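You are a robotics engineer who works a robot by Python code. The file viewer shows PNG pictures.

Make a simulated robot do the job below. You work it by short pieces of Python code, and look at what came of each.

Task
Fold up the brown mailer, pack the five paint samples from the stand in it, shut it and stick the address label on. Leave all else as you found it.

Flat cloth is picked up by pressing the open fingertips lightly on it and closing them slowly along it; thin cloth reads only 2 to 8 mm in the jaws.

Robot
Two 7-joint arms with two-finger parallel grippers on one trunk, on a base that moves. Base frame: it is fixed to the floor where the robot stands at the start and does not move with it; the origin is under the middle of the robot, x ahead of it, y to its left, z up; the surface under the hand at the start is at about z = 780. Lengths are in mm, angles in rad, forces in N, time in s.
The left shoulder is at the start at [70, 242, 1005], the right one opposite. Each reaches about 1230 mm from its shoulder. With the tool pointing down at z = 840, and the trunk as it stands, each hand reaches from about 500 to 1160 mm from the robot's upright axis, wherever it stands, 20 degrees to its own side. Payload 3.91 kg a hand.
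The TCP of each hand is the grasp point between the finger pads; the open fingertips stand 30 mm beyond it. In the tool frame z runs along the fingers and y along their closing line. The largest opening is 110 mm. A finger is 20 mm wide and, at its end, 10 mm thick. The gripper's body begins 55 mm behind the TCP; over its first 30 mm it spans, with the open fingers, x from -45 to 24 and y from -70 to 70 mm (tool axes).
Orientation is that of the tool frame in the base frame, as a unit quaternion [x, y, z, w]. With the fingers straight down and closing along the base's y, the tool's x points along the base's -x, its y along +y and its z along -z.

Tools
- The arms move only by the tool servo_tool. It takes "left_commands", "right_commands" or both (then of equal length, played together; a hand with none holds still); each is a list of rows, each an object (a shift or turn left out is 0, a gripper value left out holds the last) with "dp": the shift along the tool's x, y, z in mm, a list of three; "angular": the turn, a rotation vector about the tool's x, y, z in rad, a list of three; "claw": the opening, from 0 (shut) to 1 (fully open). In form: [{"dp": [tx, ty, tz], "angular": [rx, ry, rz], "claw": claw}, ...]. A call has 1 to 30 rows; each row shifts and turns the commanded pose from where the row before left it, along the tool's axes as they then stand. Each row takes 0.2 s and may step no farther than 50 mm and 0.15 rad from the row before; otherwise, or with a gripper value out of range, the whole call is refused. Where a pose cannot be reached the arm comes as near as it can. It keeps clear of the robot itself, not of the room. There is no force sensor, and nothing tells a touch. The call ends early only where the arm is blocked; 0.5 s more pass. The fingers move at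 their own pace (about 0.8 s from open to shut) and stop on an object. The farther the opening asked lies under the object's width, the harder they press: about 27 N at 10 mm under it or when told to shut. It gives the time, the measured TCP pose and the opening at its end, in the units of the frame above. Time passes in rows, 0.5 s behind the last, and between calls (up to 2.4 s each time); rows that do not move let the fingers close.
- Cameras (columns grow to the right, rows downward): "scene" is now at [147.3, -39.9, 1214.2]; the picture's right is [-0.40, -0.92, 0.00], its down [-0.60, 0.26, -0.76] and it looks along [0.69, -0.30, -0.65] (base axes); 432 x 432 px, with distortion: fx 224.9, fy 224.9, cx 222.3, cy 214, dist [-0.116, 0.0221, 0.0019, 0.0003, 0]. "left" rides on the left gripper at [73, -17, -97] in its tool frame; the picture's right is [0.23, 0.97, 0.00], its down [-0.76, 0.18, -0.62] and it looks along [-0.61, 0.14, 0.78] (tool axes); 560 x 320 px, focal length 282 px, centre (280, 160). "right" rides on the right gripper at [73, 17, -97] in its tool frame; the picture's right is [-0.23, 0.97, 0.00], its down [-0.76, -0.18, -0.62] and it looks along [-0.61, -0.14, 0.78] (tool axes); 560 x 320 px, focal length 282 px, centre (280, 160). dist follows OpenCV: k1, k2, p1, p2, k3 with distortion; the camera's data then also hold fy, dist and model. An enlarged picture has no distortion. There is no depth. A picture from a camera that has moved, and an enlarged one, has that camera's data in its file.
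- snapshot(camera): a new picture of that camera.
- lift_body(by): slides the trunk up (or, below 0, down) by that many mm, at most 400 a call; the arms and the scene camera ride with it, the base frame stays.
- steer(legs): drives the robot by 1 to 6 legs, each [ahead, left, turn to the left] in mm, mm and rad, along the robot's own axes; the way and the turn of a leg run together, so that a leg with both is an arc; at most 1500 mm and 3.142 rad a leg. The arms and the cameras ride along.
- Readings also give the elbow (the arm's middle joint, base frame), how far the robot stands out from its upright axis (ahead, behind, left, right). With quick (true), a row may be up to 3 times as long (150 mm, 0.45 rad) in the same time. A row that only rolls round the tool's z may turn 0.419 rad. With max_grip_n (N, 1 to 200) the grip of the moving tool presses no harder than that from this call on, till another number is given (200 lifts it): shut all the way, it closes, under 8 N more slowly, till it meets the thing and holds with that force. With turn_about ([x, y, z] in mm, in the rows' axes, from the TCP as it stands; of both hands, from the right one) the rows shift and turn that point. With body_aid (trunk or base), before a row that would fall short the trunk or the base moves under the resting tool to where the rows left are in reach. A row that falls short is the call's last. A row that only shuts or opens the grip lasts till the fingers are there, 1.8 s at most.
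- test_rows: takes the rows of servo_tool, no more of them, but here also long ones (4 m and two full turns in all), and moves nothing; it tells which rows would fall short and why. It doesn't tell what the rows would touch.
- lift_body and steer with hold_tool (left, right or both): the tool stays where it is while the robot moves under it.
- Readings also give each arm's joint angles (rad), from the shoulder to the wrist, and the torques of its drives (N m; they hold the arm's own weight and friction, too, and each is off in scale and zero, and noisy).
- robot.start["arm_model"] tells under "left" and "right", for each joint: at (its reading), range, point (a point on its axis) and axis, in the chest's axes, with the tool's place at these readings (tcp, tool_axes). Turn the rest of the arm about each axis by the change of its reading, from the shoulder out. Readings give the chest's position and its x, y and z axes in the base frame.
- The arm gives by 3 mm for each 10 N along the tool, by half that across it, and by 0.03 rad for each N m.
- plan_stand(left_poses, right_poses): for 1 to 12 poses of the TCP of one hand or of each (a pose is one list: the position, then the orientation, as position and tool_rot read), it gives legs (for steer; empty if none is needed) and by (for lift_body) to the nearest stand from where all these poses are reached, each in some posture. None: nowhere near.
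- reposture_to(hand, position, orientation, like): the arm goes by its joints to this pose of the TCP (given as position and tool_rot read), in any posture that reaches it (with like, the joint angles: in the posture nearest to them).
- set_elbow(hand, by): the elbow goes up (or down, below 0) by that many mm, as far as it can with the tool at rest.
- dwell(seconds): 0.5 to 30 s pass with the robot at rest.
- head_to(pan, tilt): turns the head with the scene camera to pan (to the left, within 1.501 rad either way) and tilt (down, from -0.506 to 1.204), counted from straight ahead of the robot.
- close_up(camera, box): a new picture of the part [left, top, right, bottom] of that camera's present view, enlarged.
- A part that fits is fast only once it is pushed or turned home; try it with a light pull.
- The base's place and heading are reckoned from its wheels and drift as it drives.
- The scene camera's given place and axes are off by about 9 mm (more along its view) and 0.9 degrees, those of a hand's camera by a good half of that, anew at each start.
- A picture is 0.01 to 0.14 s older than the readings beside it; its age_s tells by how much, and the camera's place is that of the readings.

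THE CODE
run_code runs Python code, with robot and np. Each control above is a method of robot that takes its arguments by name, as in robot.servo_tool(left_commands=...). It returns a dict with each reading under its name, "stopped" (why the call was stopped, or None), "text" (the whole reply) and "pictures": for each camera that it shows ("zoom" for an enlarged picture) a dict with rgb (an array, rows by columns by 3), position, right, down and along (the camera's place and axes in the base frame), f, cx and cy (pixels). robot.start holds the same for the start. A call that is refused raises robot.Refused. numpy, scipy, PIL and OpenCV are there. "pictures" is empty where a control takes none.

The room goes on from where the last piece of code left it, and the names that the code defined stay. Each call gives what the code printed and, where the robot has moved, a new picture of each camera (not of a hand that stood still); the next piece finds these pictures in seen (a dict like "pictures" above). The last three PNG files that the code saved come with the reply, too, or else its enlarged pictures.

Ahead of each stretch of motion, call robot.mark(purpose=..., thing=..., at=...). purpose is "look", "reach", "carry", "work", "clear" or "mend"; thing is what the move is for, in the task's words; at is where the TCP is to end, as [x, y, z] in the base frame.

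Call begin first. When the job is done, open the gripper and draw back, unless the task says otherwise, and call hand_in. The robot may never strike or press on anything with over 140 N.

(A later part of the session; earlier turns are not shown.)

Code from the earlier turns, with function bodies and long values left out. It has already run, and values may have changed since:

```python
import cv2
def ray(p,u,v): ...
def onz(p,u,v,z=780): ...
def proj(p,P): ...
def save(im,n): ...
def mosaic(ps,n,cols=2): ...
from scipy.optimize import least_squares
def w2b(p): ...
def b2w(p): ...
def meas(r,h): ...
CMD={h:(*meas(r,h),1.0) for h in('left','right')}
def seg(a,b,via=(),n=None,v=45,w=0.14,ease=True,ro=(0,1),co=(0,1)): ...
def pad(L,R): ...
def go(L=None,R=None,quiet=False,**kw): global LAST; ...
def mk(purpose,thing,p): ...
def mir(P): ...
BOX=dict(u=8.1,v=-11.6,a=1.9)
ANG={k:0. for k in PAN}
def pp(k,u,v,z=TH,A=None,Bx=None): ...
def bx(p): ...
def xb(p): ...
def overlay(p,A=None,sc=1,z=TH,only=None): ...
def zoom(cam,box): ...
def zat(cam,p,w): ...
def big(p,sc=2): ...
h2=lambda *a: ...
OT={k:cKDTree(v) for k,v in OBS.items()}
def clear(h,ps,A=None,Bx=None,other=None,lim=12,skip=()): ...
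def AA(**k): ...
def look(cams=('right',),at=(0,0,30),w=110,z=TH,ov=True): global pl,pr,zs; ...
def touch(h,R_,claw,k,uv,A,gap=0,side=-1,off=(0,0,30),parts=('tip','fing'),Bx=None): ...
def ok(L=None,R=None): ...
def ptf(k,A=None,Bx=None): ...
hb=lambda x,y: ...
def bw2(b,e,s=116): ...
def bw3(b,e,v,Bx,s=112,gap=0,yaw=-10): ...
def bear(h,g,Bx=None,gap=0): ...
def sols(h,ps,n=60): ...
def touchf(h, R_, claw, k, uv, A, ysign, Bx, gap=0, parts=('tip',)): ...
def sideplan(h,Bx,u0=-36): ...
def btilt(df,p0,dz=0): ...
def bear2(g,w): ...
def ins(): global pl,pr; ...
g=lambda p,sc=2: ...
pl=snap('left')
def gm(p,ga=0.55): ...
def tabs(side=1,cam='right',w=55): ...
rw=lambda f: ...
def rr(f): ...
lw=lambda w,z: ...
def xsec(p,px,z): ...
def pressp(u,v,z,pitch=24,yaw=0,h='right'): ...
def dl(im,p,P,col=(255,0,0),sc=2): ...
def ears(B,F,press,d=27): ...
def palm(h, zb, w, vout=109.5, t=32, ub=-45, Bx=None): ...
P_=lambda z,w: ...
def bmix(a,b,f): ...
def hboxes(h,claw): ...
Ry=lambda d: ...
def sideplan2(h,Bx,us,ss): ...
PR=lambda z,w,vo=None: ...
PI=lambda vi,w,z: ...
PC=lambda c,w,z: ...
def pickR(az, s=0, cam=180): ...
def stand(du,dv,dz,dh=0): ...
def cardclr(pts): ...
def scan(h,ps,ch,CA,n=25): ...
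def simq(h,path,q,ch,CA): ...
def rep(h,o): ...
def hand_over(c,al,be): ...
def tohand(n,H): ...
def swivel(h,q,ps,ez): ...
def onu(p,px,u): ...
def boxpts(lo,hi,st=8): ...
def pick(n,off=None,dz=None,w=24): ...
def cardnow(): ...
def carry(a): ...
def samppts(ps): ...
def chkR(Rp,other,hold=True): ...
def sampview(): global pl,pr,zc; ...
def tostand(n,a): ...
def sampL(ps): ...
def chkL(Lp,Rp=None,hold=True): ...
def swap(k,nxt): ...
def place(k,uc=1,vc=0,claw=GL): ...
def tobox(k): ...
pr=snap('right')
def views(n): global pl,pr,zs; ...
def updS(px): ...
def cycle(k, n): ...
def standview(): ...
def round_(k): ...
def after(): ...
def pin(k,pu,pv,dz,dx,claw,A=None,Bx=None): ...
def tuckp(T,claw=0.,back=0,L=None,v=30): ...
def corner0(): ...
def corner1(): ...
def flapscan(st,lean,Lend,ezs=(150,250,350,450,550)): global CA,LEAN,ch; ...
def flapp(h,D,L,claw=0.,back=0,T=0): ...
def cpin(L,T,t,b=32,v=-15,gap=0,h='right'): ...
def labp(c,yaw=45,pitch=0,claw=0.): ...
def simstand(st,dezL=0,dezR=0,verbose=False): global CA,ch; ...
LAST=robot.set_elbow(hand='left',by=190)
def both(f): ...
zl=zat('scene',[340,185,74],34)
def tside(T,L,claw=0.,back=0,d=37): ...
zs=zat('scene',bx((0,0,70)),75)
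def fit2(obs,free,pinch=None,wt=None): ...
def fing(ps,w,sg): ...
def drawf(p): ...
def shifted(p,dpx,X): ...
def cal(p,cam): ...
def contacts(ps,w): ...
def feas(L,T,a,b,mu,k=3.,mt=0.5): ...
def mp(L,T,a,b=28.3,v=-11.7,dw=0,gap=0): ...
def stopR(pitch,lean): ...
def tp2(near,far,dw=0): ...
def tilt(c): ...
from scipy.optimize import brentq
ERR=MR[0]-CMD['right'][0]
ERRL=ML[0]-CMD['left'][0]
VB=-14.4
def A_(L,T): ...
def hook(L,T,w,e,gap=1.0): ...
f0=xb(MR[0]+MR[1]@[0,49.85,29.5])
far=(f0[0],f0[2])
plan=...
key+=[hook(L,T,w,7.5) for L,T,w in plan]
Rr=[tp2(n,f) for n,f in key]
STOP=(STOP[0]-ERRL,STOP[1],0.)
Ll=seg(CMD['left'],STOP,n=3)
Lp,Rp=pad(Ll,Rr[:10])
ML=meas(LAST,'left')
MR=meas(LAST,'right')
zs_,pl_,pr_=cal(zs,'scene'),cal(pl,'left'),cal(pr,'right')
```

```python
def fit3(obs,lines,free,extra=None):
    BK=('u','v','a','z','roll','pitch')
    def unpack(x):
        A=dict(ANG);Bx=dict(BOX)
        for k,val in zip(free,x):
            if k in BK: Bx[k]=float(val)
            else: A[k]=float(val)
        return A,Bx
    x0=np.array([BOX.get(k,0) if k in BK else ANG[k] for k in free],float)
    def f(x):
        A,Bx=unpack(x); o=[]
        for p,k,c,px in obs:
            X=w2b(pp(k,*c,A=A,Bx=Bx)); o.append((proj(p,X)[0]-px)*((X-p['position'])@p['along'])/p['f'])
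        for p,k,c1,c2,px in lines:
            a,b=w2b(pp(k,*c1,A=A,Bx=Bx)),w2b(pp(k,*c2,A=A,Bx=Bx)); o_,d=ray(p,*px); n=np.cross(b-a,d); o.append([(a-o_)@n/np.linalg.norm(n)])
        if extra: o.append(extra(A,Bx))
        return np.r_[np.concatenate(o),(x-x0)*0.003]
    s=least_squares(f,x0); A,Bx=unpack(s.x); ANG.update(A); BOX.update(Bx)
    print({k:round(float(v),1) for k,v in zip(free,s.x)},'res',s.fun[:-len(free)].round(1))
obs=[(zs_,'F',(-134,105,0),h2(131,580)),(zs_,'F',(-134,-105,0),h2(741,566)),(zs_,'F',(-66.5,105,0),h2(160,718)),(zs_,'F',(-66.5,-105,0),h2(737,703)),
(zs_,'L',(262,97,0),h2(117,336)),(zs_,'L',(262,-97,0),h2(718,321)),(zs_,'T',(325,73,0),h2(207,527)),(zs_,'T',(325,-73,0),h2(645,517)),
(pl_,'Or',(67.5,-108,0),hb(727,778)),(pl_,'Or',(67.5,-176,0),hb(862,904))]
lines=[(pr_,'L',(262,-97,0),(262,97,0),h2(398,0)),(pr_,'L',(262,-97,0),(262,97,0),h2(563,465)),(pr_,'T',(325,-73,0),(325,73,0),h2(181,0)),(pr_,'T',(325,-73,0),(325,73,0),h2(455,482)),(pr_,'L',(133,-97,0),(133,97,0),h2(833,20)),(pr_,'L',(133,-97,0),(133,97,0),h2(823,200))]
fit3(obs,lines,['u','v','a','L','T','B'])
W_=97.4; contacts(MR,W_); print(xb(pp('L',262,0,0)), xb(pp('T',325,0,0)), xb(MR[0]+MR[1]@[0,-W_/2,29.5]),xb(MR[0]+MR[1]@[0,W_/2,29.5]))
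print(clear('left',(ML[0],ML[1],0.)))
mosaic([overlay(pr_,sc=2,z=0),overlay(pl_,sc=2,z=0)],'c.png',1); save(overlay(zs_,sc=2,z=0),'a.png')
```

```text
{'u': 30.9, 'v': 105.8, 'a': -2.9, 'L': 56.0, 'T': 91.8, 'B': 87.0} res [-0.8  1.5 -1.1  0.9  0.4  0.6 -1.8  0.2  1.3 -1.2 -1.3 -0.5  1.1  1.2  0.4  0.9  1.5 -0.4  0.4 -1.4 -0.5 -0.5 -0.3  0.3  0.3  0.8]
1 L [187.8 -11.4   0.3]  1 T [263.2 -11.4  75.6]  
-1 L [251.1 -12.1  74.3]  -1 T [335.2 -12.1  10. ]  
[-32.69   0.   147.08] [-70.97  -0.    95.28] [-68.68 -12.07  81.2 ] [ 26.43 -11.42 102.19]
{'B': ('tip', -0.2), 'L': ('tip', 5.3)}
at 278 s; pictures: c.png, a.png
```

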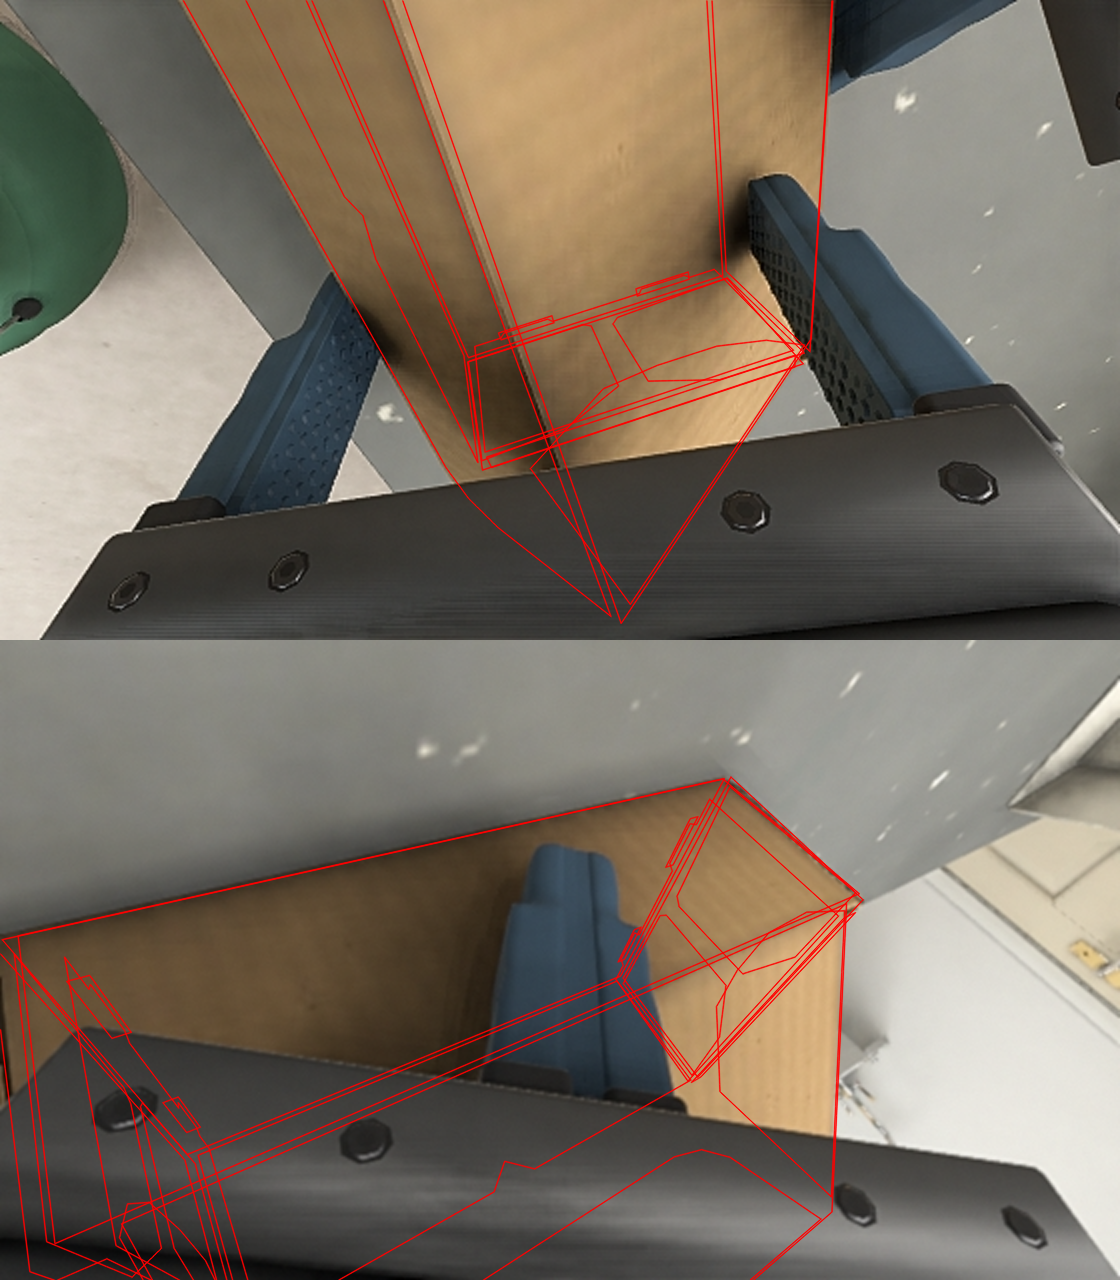

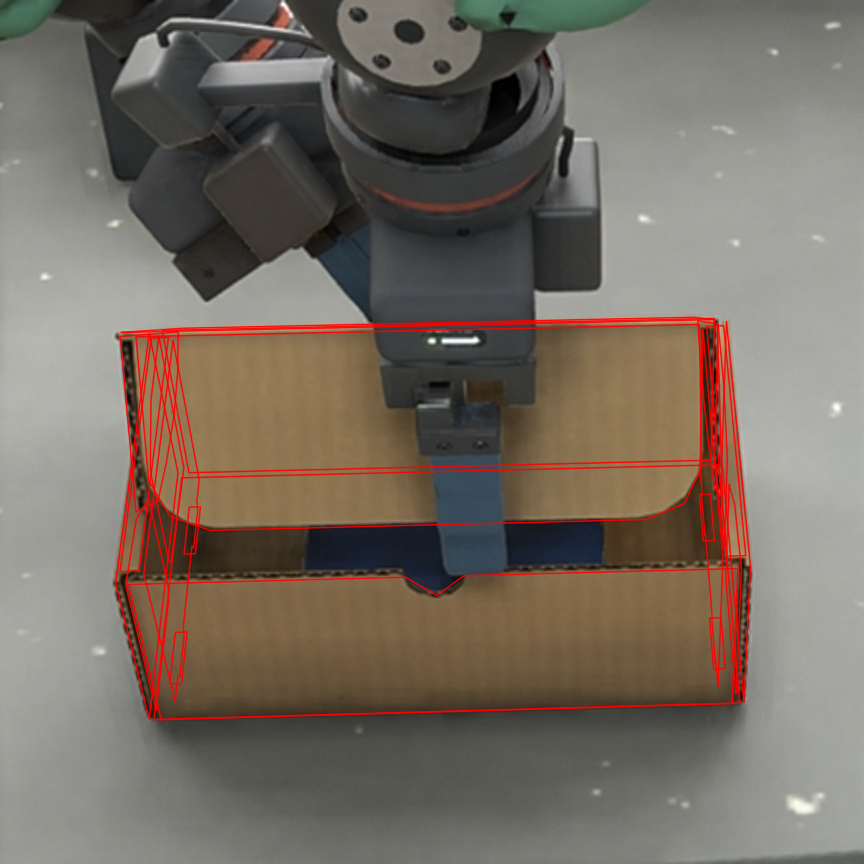

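```python
ERR=np.array([0.3,2.,0]); VB=-11.7
def farp(L,r=55,pen=0.5): return xb(pp('L',133+r,0,pen,A_(L,100)))[[0,2]]
key=[((-65,79),farp(53.5)),((-60,78),farp(53.7)),((-55.5,78),farp(54.5)),((-55,79.5),farp(57.5)),((-55,80),farp(61)),((-55,80),farp(64))]
Rr=[tp2(n,f,dw=-1.2) for n,f in key]
ws=[92,88,83.5,80,80,76.5]
print([round(c[2]*110,1) for c in Rr])
Rr=[(c[0],c[1],w/110) for c,w in zip(Rr,ws)]
for c,(n,f) in zip(Rr,key): print(np.round(n,1),np.round(f,1),c[0].round(1),tilt(c).round(1),clear('right',(c[0]+ERR,c[1],c[2]),skip=('L','T'),other=CMD['left']))
print(CMD['right'][0].round(1),CMD['right'][2]*110)
if ok(None,Rr):
    mk('work','mailer tuck flap',Rr[-1]); r=go(R=Rr)
ANG.update(L=64-(ANG['B']-90),T=106)
look(('right','left'),at=(0,0,70),w=80,z=0,ov=False)
```

```text
[np.float64(92.4), np.float64(87.7), np.float64(82.7), np.float64(79.7), np.float64(77.2), np.float64(75.4)]
[-65  79] [ 25.8 101.7] [  3.3  93.4 119. ] 14.0 {'F': ('tip', 7.5)}
[-60  78] [ 25.7 101.6] [  5.1  93.3 118.2] 15.4 {'F': ('tip', 5.2)}
[-55.5  78. ] [ 25.2 101. ] [  6.9  93.2 117.9] 15.9 {'F': ('tip', 4.8)}
[-55.   79.5] [23.6 98.6] [  7.4  93.2 117.7] 13.7 {'F': ('tip', 6.7)}
[-55  80] [21.8 95.8] [  7.6  93.2 116.8] 11.6 {'F': ('tip', 7.1)}
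[-55  80] [20.4 93.2] [  7.7  93.2 115.7] 9.9 {'F': ('tip', 7.6)}
[  2.9  92.9 118.6] 95.50000000000001
6 rows: every row is in reach
left tip [109.1  95.2  36.2] err [ 0.   0.6 -0.3] rot err [-0.4 -0.4  0.1] w 0.0 q [1.344, 0.41, -1.613, 1.152, -1.051, 1.208, 0.445] elb [-226.  526.  329.]
right tip [15.9 93.5 90.2] err [2.4 0.4 3.9] rot err [ 0.2 -1.2 -0. ] w 77.5 q [1.85, 0.354, -2.194, 1.728, -1.595, 0.974, -0.161] elb [-215. -298.  569.]
at 280 s; pictures: scene, right, a.png, b.png
```

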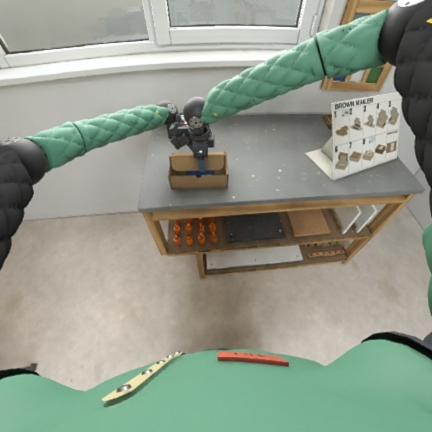

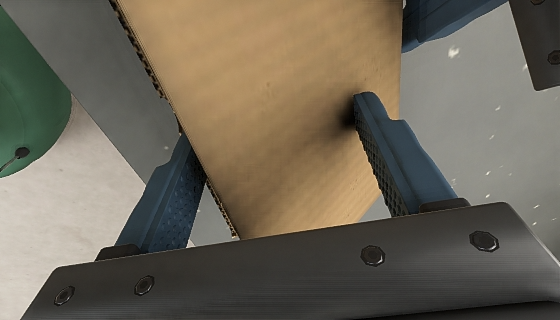

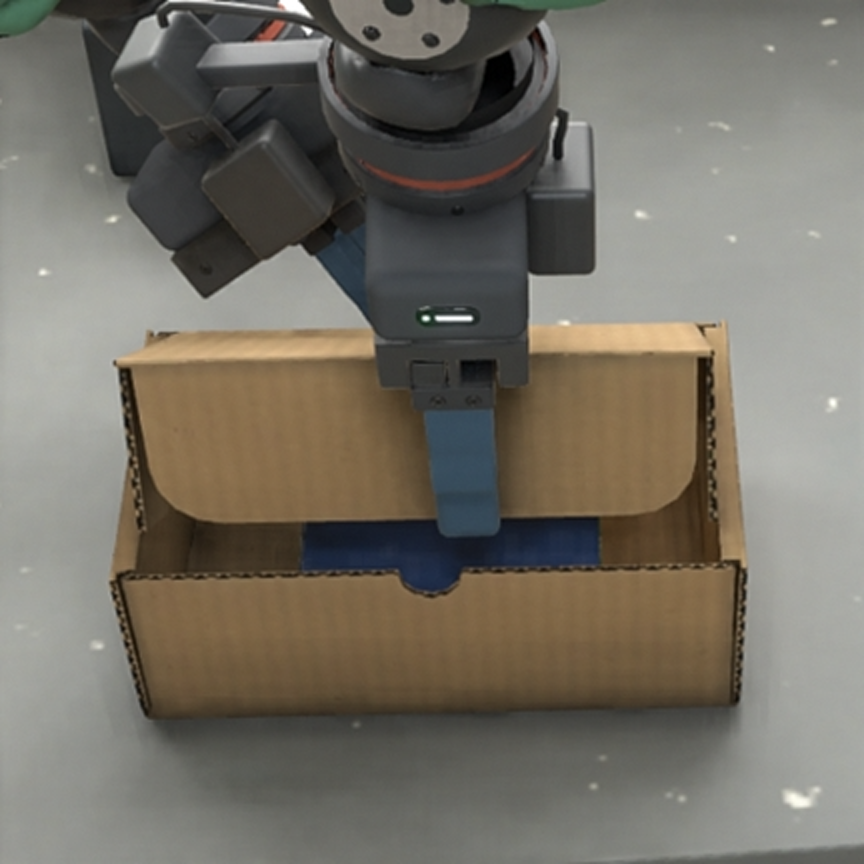

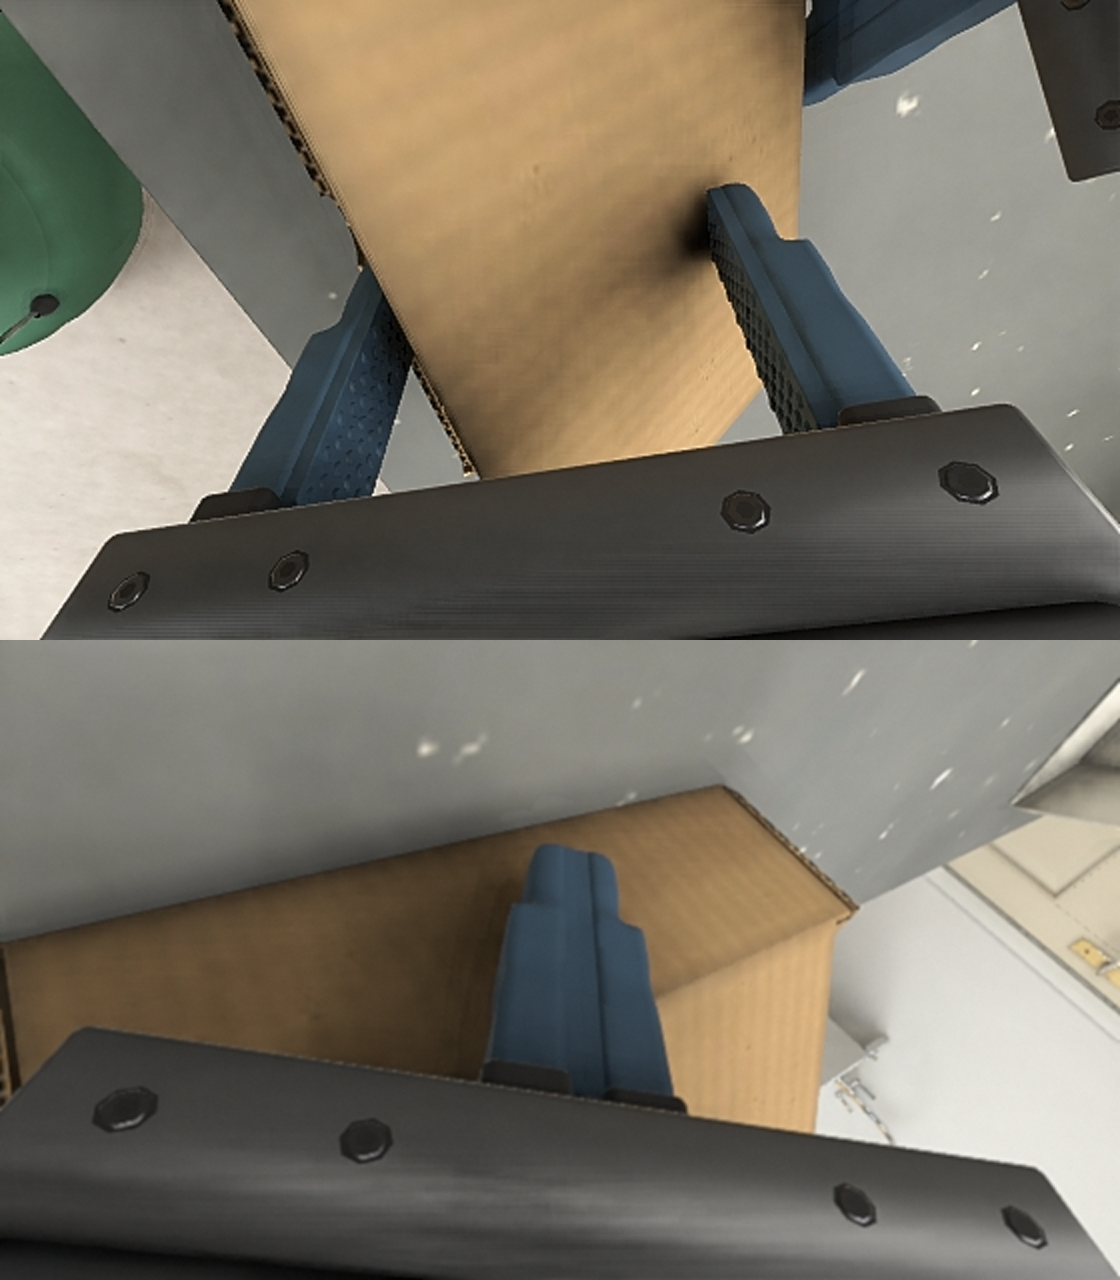

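```python
ML=meas(LAST,'left'); MR=meas(LAST,'right')
zs_,pl_,pr_=cal(zs,'scene'),cal(pl,'left'),cal(pr,'right')
obs=[(zs_,'F',(-134,105,0),h2(127,579)),(zs_,'F',(-134,-105,0),h2(737,568)),(zs_,'F',(-66.5,105,0),h2(154,717)),(zs_,'F',(-66.5,-105,0),h2(732,705)),
(zs_,'L',(262,97,0),h2(114,363)),(zs_,'L',(262,-97,0),h2(713,352)),(zs_,'T',(325,73,0),h2(205,522)),(zs_,'T',(325,-73,0),h2(638,514)),
(pl_,'Or',(67.5,-108,0),hb(726,785)),(pl_,'Or',(67.5,-176,0),hb(858,909)),(pl_,'L',(133,-97,0),hb(836,924))]
lines=[(pr_,'L',(262,-97,0),(262,97,0),h2(240,0)),(pr_,'L',(262,-97,0),(262,97,0),h2(482,476)),(pr_,'L',(133,-97,0),(133,97,0),h2(805,20)),(pr_,'L',(133,-97,0),(133,97,0),h2(797,230))]
ANG.update(L=56,T=112)
fit3(obs,lines,['u','v','a','L','T','B'])
W_=77.5; contacts(MR,W_); print(xb(pp('L',262,0,0)), xb(pp('T',325,0,0)), xb(MR[0]+MR[1]@[0,-W_/2,29.5]),xb(MR[0]+MR[1]@[0,W_/2,29.5]))
print(clear('left',(ML[0],ML[1],0.)))
mosaic([overlay(pr_,sc=2,z=0),overlay(pl_,sc=2,z=0)],'c.png',1); save(overlay(zs_,sc=2,z=0),'a.png')
z3=zat('scene',bx((-55,-12,80)),28); save(big(z3),'b.png')
```

```text
{'u': 27.9, 'v': 107.0, 'a': -3.2, 'L': 54.7, 'T': 119.7, 'B': 91.2} res [-1.7  1.8 -1.8  1.1  0.3  0.8 -2.2  0.2  0.3 -0.3 -1.2 -0.2  3.8  0.4 -0.1  0.2  2.  -0.5  1.5 -0.5  0.4 -0.7 -0.6 -0.7  1.3  1.1]
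1 L [181.1 -14.   -1.9]  1 T [299.2 -14.   73.3]  
-1 L [235.6 -14.4  53.1]  -1 T [320.  -14.4  -1.4]  
[-41.34   0.   141.94] [-48.34   0.    78.07] [-49.33 -14.4   83.16] [ 26.71 -13.99  98.15]
{'B': ('tip', 5.1)}
at 280 s; pictures: c.png, a.png, b.png
```

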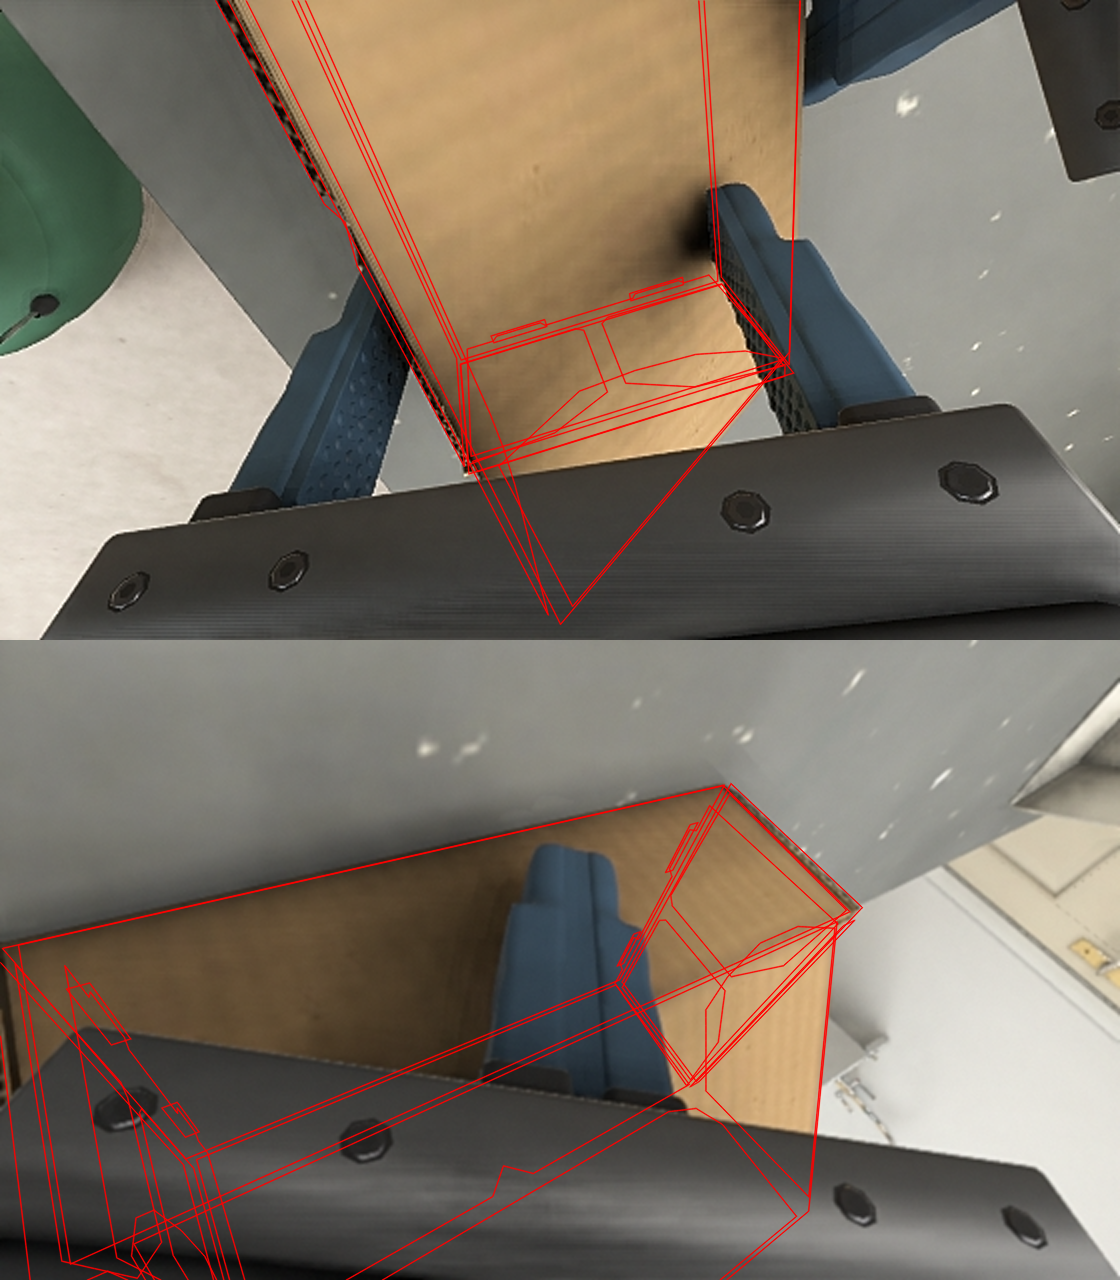

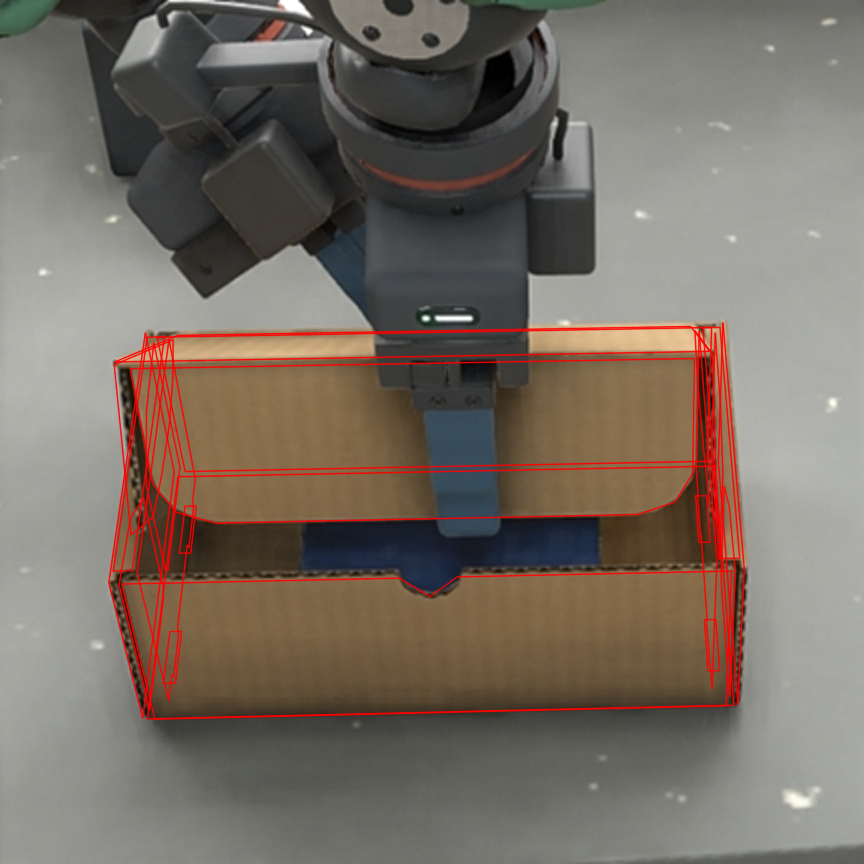

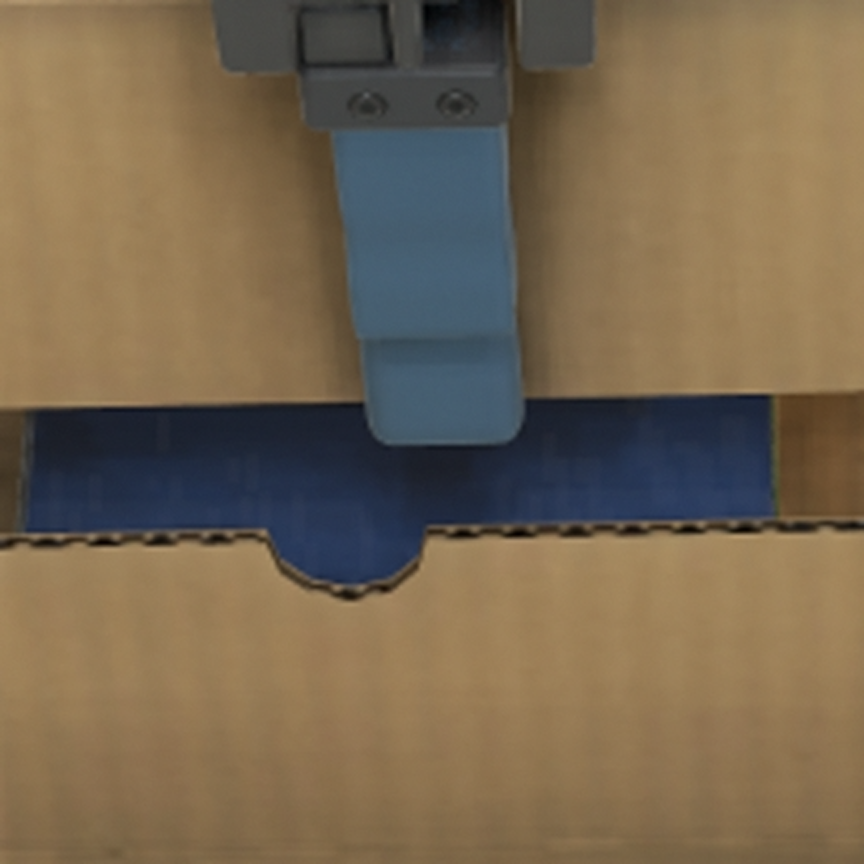

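```python
VB=-14.2; ERR=np.zeros(3)
def load(c,dp,dR): return (c[0]-dp,dR.T@c[1],c[2])
dp=MR[0]-CMD['right'][0]; dR=MR[1]@CMD['right'][1].T; print(dp)
def nf(far,w,nz): return (far[0]-np.sqrt(w*w-(far[1]-nz)**2),nz),far
key=[nf(farp(L,48,pen=-1.9),77.5,nz) for L,nz in[(58.5,80.5),(62.5,78.5),(66.5,78),(70,78)]]
Rr=[load(tp2(n,f),dp,dR) for n,f in key]; Rr=[(c[0],c[1],CMD['right'][2]) for c in Rr]
for c,(n,f) in zip(Rr,key): print(np.round(n,1),np.round(f,1),c[0].round(1),tilt(c).round(1))
print(CMD['right'][0].round(1),tilt(CMD['right']))
if ok(None,Rr):
    mk('work','mailer lid',Rr[-1]); r=go(R=Rr)
ANG.update(L=70-(ANG['B']-90),T=106)
look(('right',),at=(0,0,70),w=80,z=0)
```

```text
[2.44 0.43 3.93]
[-50.4  80.5] [25.4 96.3] [  6.2  93.5 113.3] 10.5
[-52.4  78.5] [23.6 93.5] [  4.6  93.6 111. ] 9.9
[-54.5  78. ] [21.9 90.6] [  3.7  93.6 109.5] 8.1
[-56.2  78. ] [20.7 87.9] [  3.2  93.6 108.3] 6.1
[  7.7  93.2 115.7] 9.93520135825701
4 rows: every row is in reach
left tip [108.5  95.5  36.7] err [-0.6  0.9  0.2] rot err [-0.4 -0.4  0.1] w 0.0 q [1.347, 0.412, -1.613, 1.155, -1.049, 1.21, 0.449] elb [-224.  527.  327.]
right tip [ 7.7 95.5 82. ] err [0.7 2.1 3.5] rot err [ 0.2 -1.1  0.2] w 77.6 q [1.843, 0.347, -2.19, 1.705, -1.508, 0.995, -0.218] elb [-217. -297.  562.]
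at 281 s; pictures: scene, right, a.png, b.png
```

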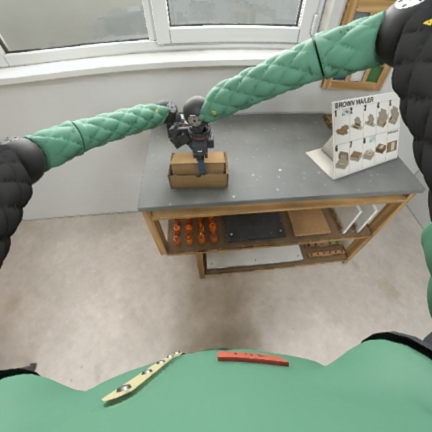

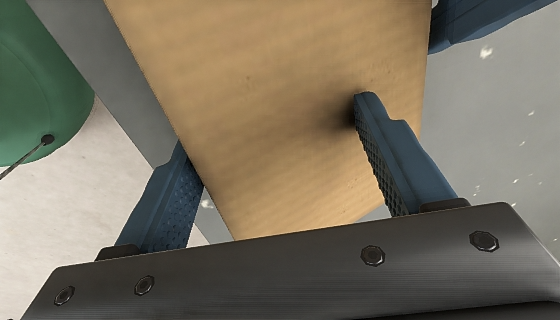

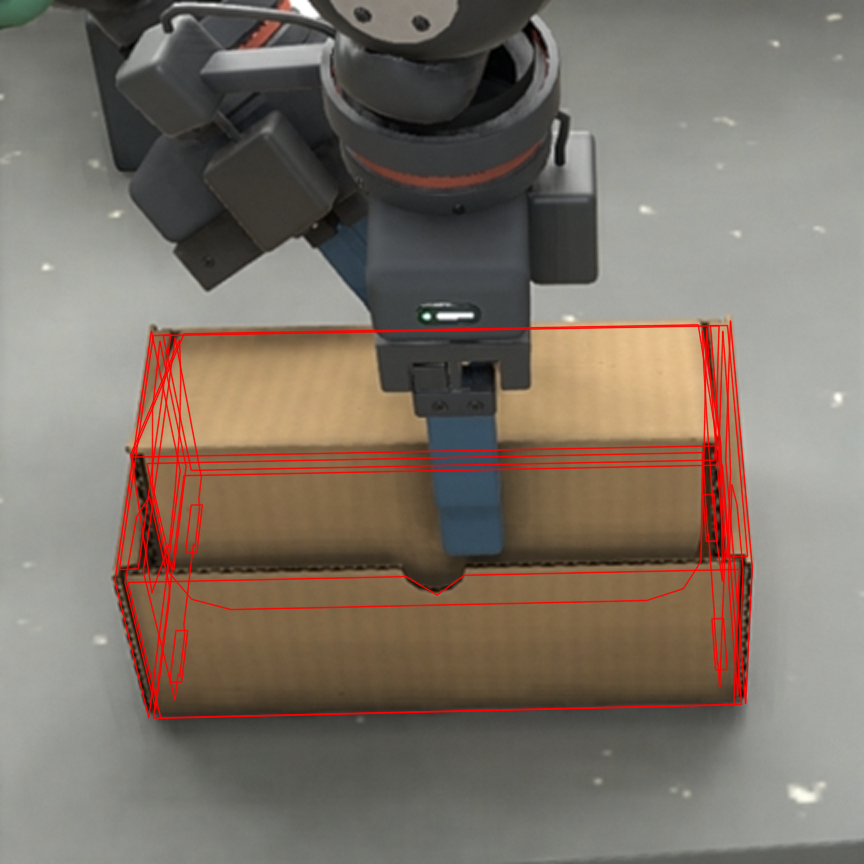

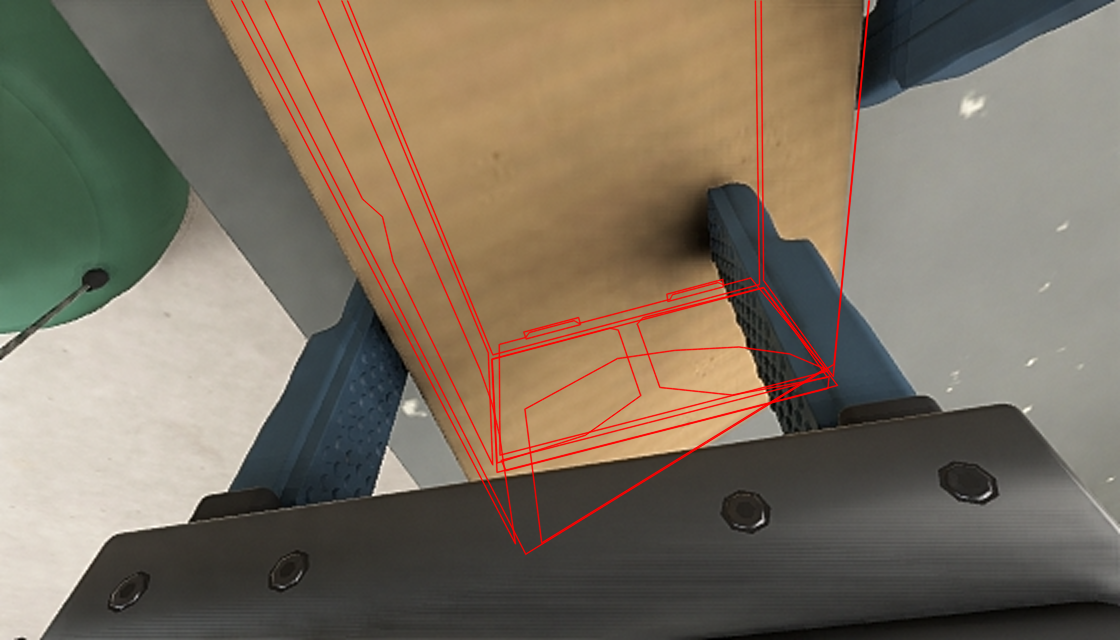

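```python
for n,px in dict(nl=(221,635),nr=(628,608),fl=(222,309),fr=(602,288),b1=(160,562),b2=(685,527)).items():
    print(n,[np.round(b2w(onz(zl,*h2(*px),780+z)),1) if False else onz(zl,*h2(*px),780+z) for z in(74,)])
save(big(zl),'a.png')
zc=zoom('scene',[335,120,405,190]); save(big(zc),'b.png')
print(OT['disp'].data.min(0),OT['disp'].data.max(0))
```

```text
nl [array([808.14, -41.63, 854.  ])]
nr [array([ 798.5 , -117.61,  854.  ])]
fl [array([924.47, -56.51, 854.  ])]
fr [array([ 914.06, -132.29,  854.  ])]
b1 [array([835.66, -33.45, 854.  ])]
b2 [array([ 823.34, -133.05,  854.  ])]
[275. 126.   0.] [425. 246.  75.]
at 281 s; pictures: a.png, b.png
```

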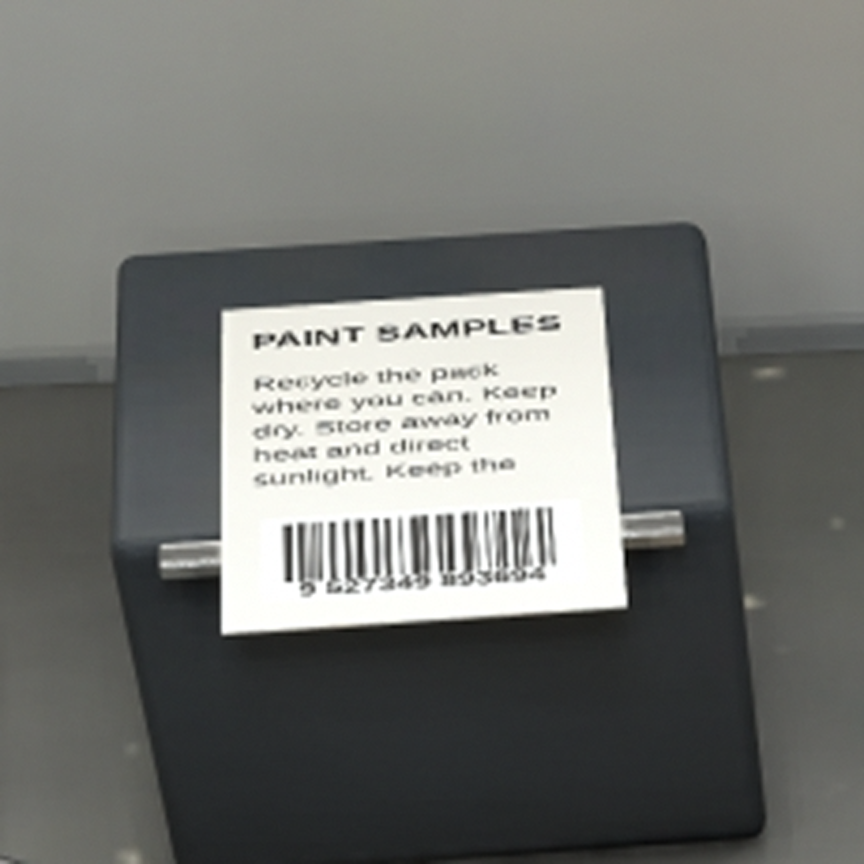

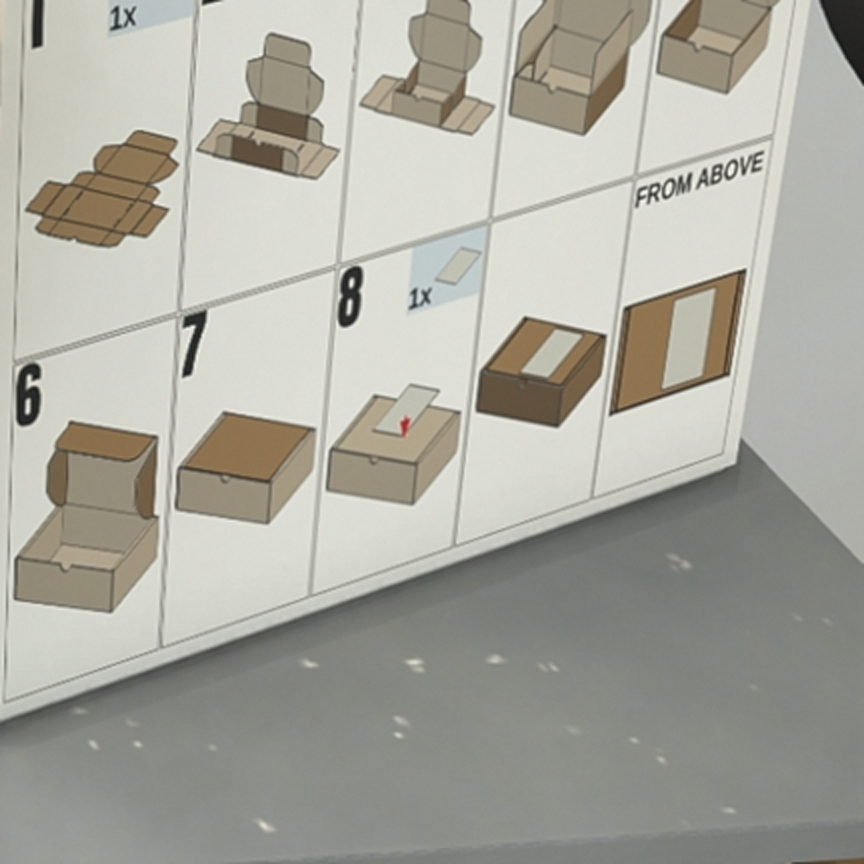

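```python
zc=zoom('scene',[378,137,400,159]); save(big(zc),'b.png')
for n,px in dict(nl=(221,635),nr=(628,608),fl=(222,309),fr=(602,288),b1=(160,562),b2=(685,527),tl=(120,260),tr=(703,222),dbr=(765,835)).items():
    print(n,b2w(onz(zl,*h2(*px),854 if n!='dbr' else 780)).round(1))
```

```text
nl [274.7 224.6  74. ]
nr [277.6 148.   74. ]
fl [391.9 228.9  74. ]
fr [394.1 152.4  74. ]
b1 [300.5 237.1  74. ]
b2 [304.7 136.9  74. ]
tl [412.6 250.3  74. ]
tr [418.4 131.6  74. ]
dbr [313.2 127.9   0. ]
at 281 s; pictures: b.png
```

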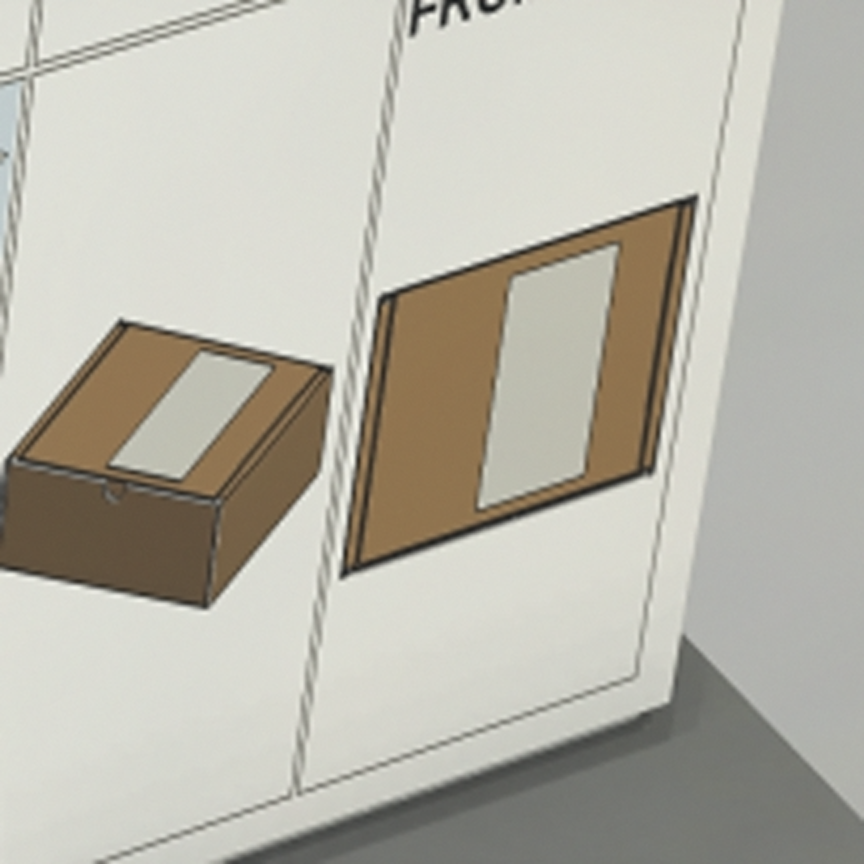

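```python
H=cv2.getPerspectiveTransform(np.float32([(381,299),(697,196),(653,472),(342,577)]),np.float32([(67.5,109.5),(67.5,-109.5),(-68,-109.5),(-68,109.5)]))
Q=cv2.perspectiveTransform(np.float32([[(511,277),(620,242),(585,475),(476,511)]]),H)[0]; print(Q.round(1),Q.mean(0))
```

```text
[[ 57.2  18. ]
 [ 56.9 -57.9]
 [-57.5 -58.8]
 [-57.1  18.2]] [ -0.14 -20.16]
at 281 s; pictures: none, as the robot has not moved
```

```python
ML=meas(LAST,'left'); MR=meas(LAST,'right'); ANG.update(L=69-(ANG['B']-90),T=105)
ch=np.array(LAST['chest position']); CA=LAST['chest axes']; qL=np.array(LAST['left_joint angles']); qR=np.array(LAST['right_joint angles'])
print(xb(MR[0]+MR[1]@[0,-38.8,29.5]),xb(MR[0]+MR[1]@[0,38.8,29.5]),farp(69,48,-1.9))
ERR=np.array([0.7,2.,0]); ANG['B']=90.5
def pr_(L,t,w,pre):
    f=farp(L,47.5,0); f=f-np.array([0,pre]); n=f-w*np.array([np.cos(np.radians(t)),np.sin(np.radians(t))]); return n,f
rowsR=[(70.5,4,88,2),(73,1,97,1.5),(77,-3,97,1.5),(81,-7,97,1.5),(84.5,-9,97,1.5),(86,-9,82,1.5),(87,-7,67,1.5),(88.5,-3.5,67,1.5),(90,-0.5,67,1.2),(90,0,67,1.2)]
Rr=[tp2(*pr_(*x)) for x in rowsR]
for c,x in zip(Rr,rowsR):
    n,f=pr_(*x); print(n.round(1),f.round(1),c[0].round(1),clear('right',(c[0]+ERR+[0,0,x[3]],c[1],c[2]),A_(x[0],100 if x[0]<80 else 95 if x[0]<86 else 91),lim=8))
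LG=labp((288,199,75),yaw=43,claw=0.27); LP=(LG[0]-LG[1][:,2]*45,LG[1],0.27)
Ll=seg(CMD['left'],LP,via=[np.array([135,190,160.]),np.array([170,300,150.])],v=40,ro=(0.1,0.9),co=(0.5,1))
Lp,Rp=pad([CMD['left']]*2+Ll,Rr)
for a,b in zip(Lp,Rp): print((a[0]+30*a[1][:,2]).round(),clear('left',a,A_(80,95),other=b,lim=15))
o=simq('left',Ll+[LG],qL,ch,CA); rep('left',o); print(o[-1][2].round())
```

```text
[-58.16 -12.77  77.68] [ 18.83 -12.49  87.38] [21.02 88.67]
[-66.7  77.4] [21.1 83.6] [  1.6  92.3 109.9] {'L': ('tip', -0.5), 'T': ('tip', 3.5)}
[-76.6  80.4] [20.4 82.1] [ -2.1  92.5 110.8] {'L': ('tip', -0.5)}
[-77.4  84. ] [19.4 78.9] [ -1.   92.4 110.9] {'L': ('tip', -0.5)}
[-77.6  87.5] [18.7 75.7] [  0.7  92.3 110.9] {'L': ('tip', -0.5)}
[-77.5  88. ] [18.3 72.8] [  1.5  92.3 109.6] {'L': ('tip', -1.1)}
[-62.9  84.4] [18.1 71.6] [  8.7  91.9 107.2] {'L': ('tip', -1.4), 'T': ('tip', 6.7)}
[-48.4  78.9] [18.1 70.8] [ 14.9  91.5 104.1] {'L': ('tip', -1.2), 'T': ('tip', 6.4)}
[-48.9  73.6] [18.  69.5] [ 12.8  91.6 101. ] {'L': ('tip', -0.9), 'T': ('tip', 4.3)}
[-49.1  69.2] [17.9 68.6] [11.1 91.7 98.4] {'F': ('tip', 6.0), 'L': ('tip', -0.6), 'T': ('tip', 3.3)}
[-49.1  68.6] [17.9 68.6] [10.9 91.7 98.1] {'F': ('tip', 6.0), 'L': ('tip', -0.5), 'T': ('tip', 3.1)}
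[109.  95.  36.] {'B': ('tip', 4.6), 'L': ('tip', 11.7)}
[109.  95.  36.] {'B': ('tip', 4.6), 'L': ('tip', 11.7)}
[110.  99.  42.] {'B': ('tip', 5.4), 'L': ('tip', 11.0)}
[112. 108.  52.] {'B': ('tip', 7.0), 'L': ('tip', 9.7)}
[118. 120.  66.] {'B': ('tip', 11.5), 'L': ('tip', 12.1)}
[125. 133.  80.] {}
[133. 147.  93.] {}
[142. 163. 104.] {}
[152. 179. 113.] {}
[164. 197. 120.] {}
[177. 214. 122.] {}
[193. 228. 120.] {}
[211. 238. 112.] {}
[228. 240. 101.] {}
[243. 238.  89.] {'disp': ('tip', 25)}
[251. 233.  80.] {'disp': ('tip', 17)}
[255. 230.  75.] {'disp': ('tip', 13)}
left err 0.0 card 571 margins [1.61 0.8  0.95 1.08 1.82 0.76 2.5 ] q end [ 0.79  0.4  -0.78  1.12 -0.81  0.32  0.01] elb end [-338.  533.  101.]
[[-718.  260.  440.]
 [-718.  347.  440.]
 [-611.  410.  335.]
 [-338.  533.  101.]
 [-182.  490.   74.]
 [ 127.  349.   75.]
 [ 167.  312.   75.]]
at 281 s; pictures: none, as the robot has not moved
```

```python
def pr_(L,t,w,pre):
    f=farp(L,49,0); f=f-np.array([0,pre]); n=f-w*np.array([np.cos(np.radians(t)),np.sin(np.radians(t))]); return n,f
VB=-12.6
Rr=[tp2(*pr_(*x)) for x in rowsR]
Lp,Rp=pad([CMD['left']]*2+Ll,Rr)
if ok(Lp,Rp):
    mk('work','mailer lid',Rr[-1]); r=go(L=Lp,R=Rp)
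ANG.update(L=89.5,T=90)
look(('right','left'),at=(0,0,60),w=80,z=0,ov=False)
```

```text
17 rows: every row is in reach
left tip [253.8 229.8  74.9] err [-1.3  0.2 -0.1] rot err [-0.1  0.  -0. ] w 33.0 q [0.742, 0.501, -0.794, 1.262, -0.771, 0.284, 0.016] elb [-376.  581.  108.]
right tip [10.9 95.4 68.6] err [1.1 1.8 0.5] rot err [ 0.3 -0.6  0.1] w 67.6 q [1.787, 0.347, -2.157, 1.625, -1.388, 1.045, -0.342] elb [-211. -298.  536.]
at 286 s; pictures: scene, right, left, a.png, b.png
```

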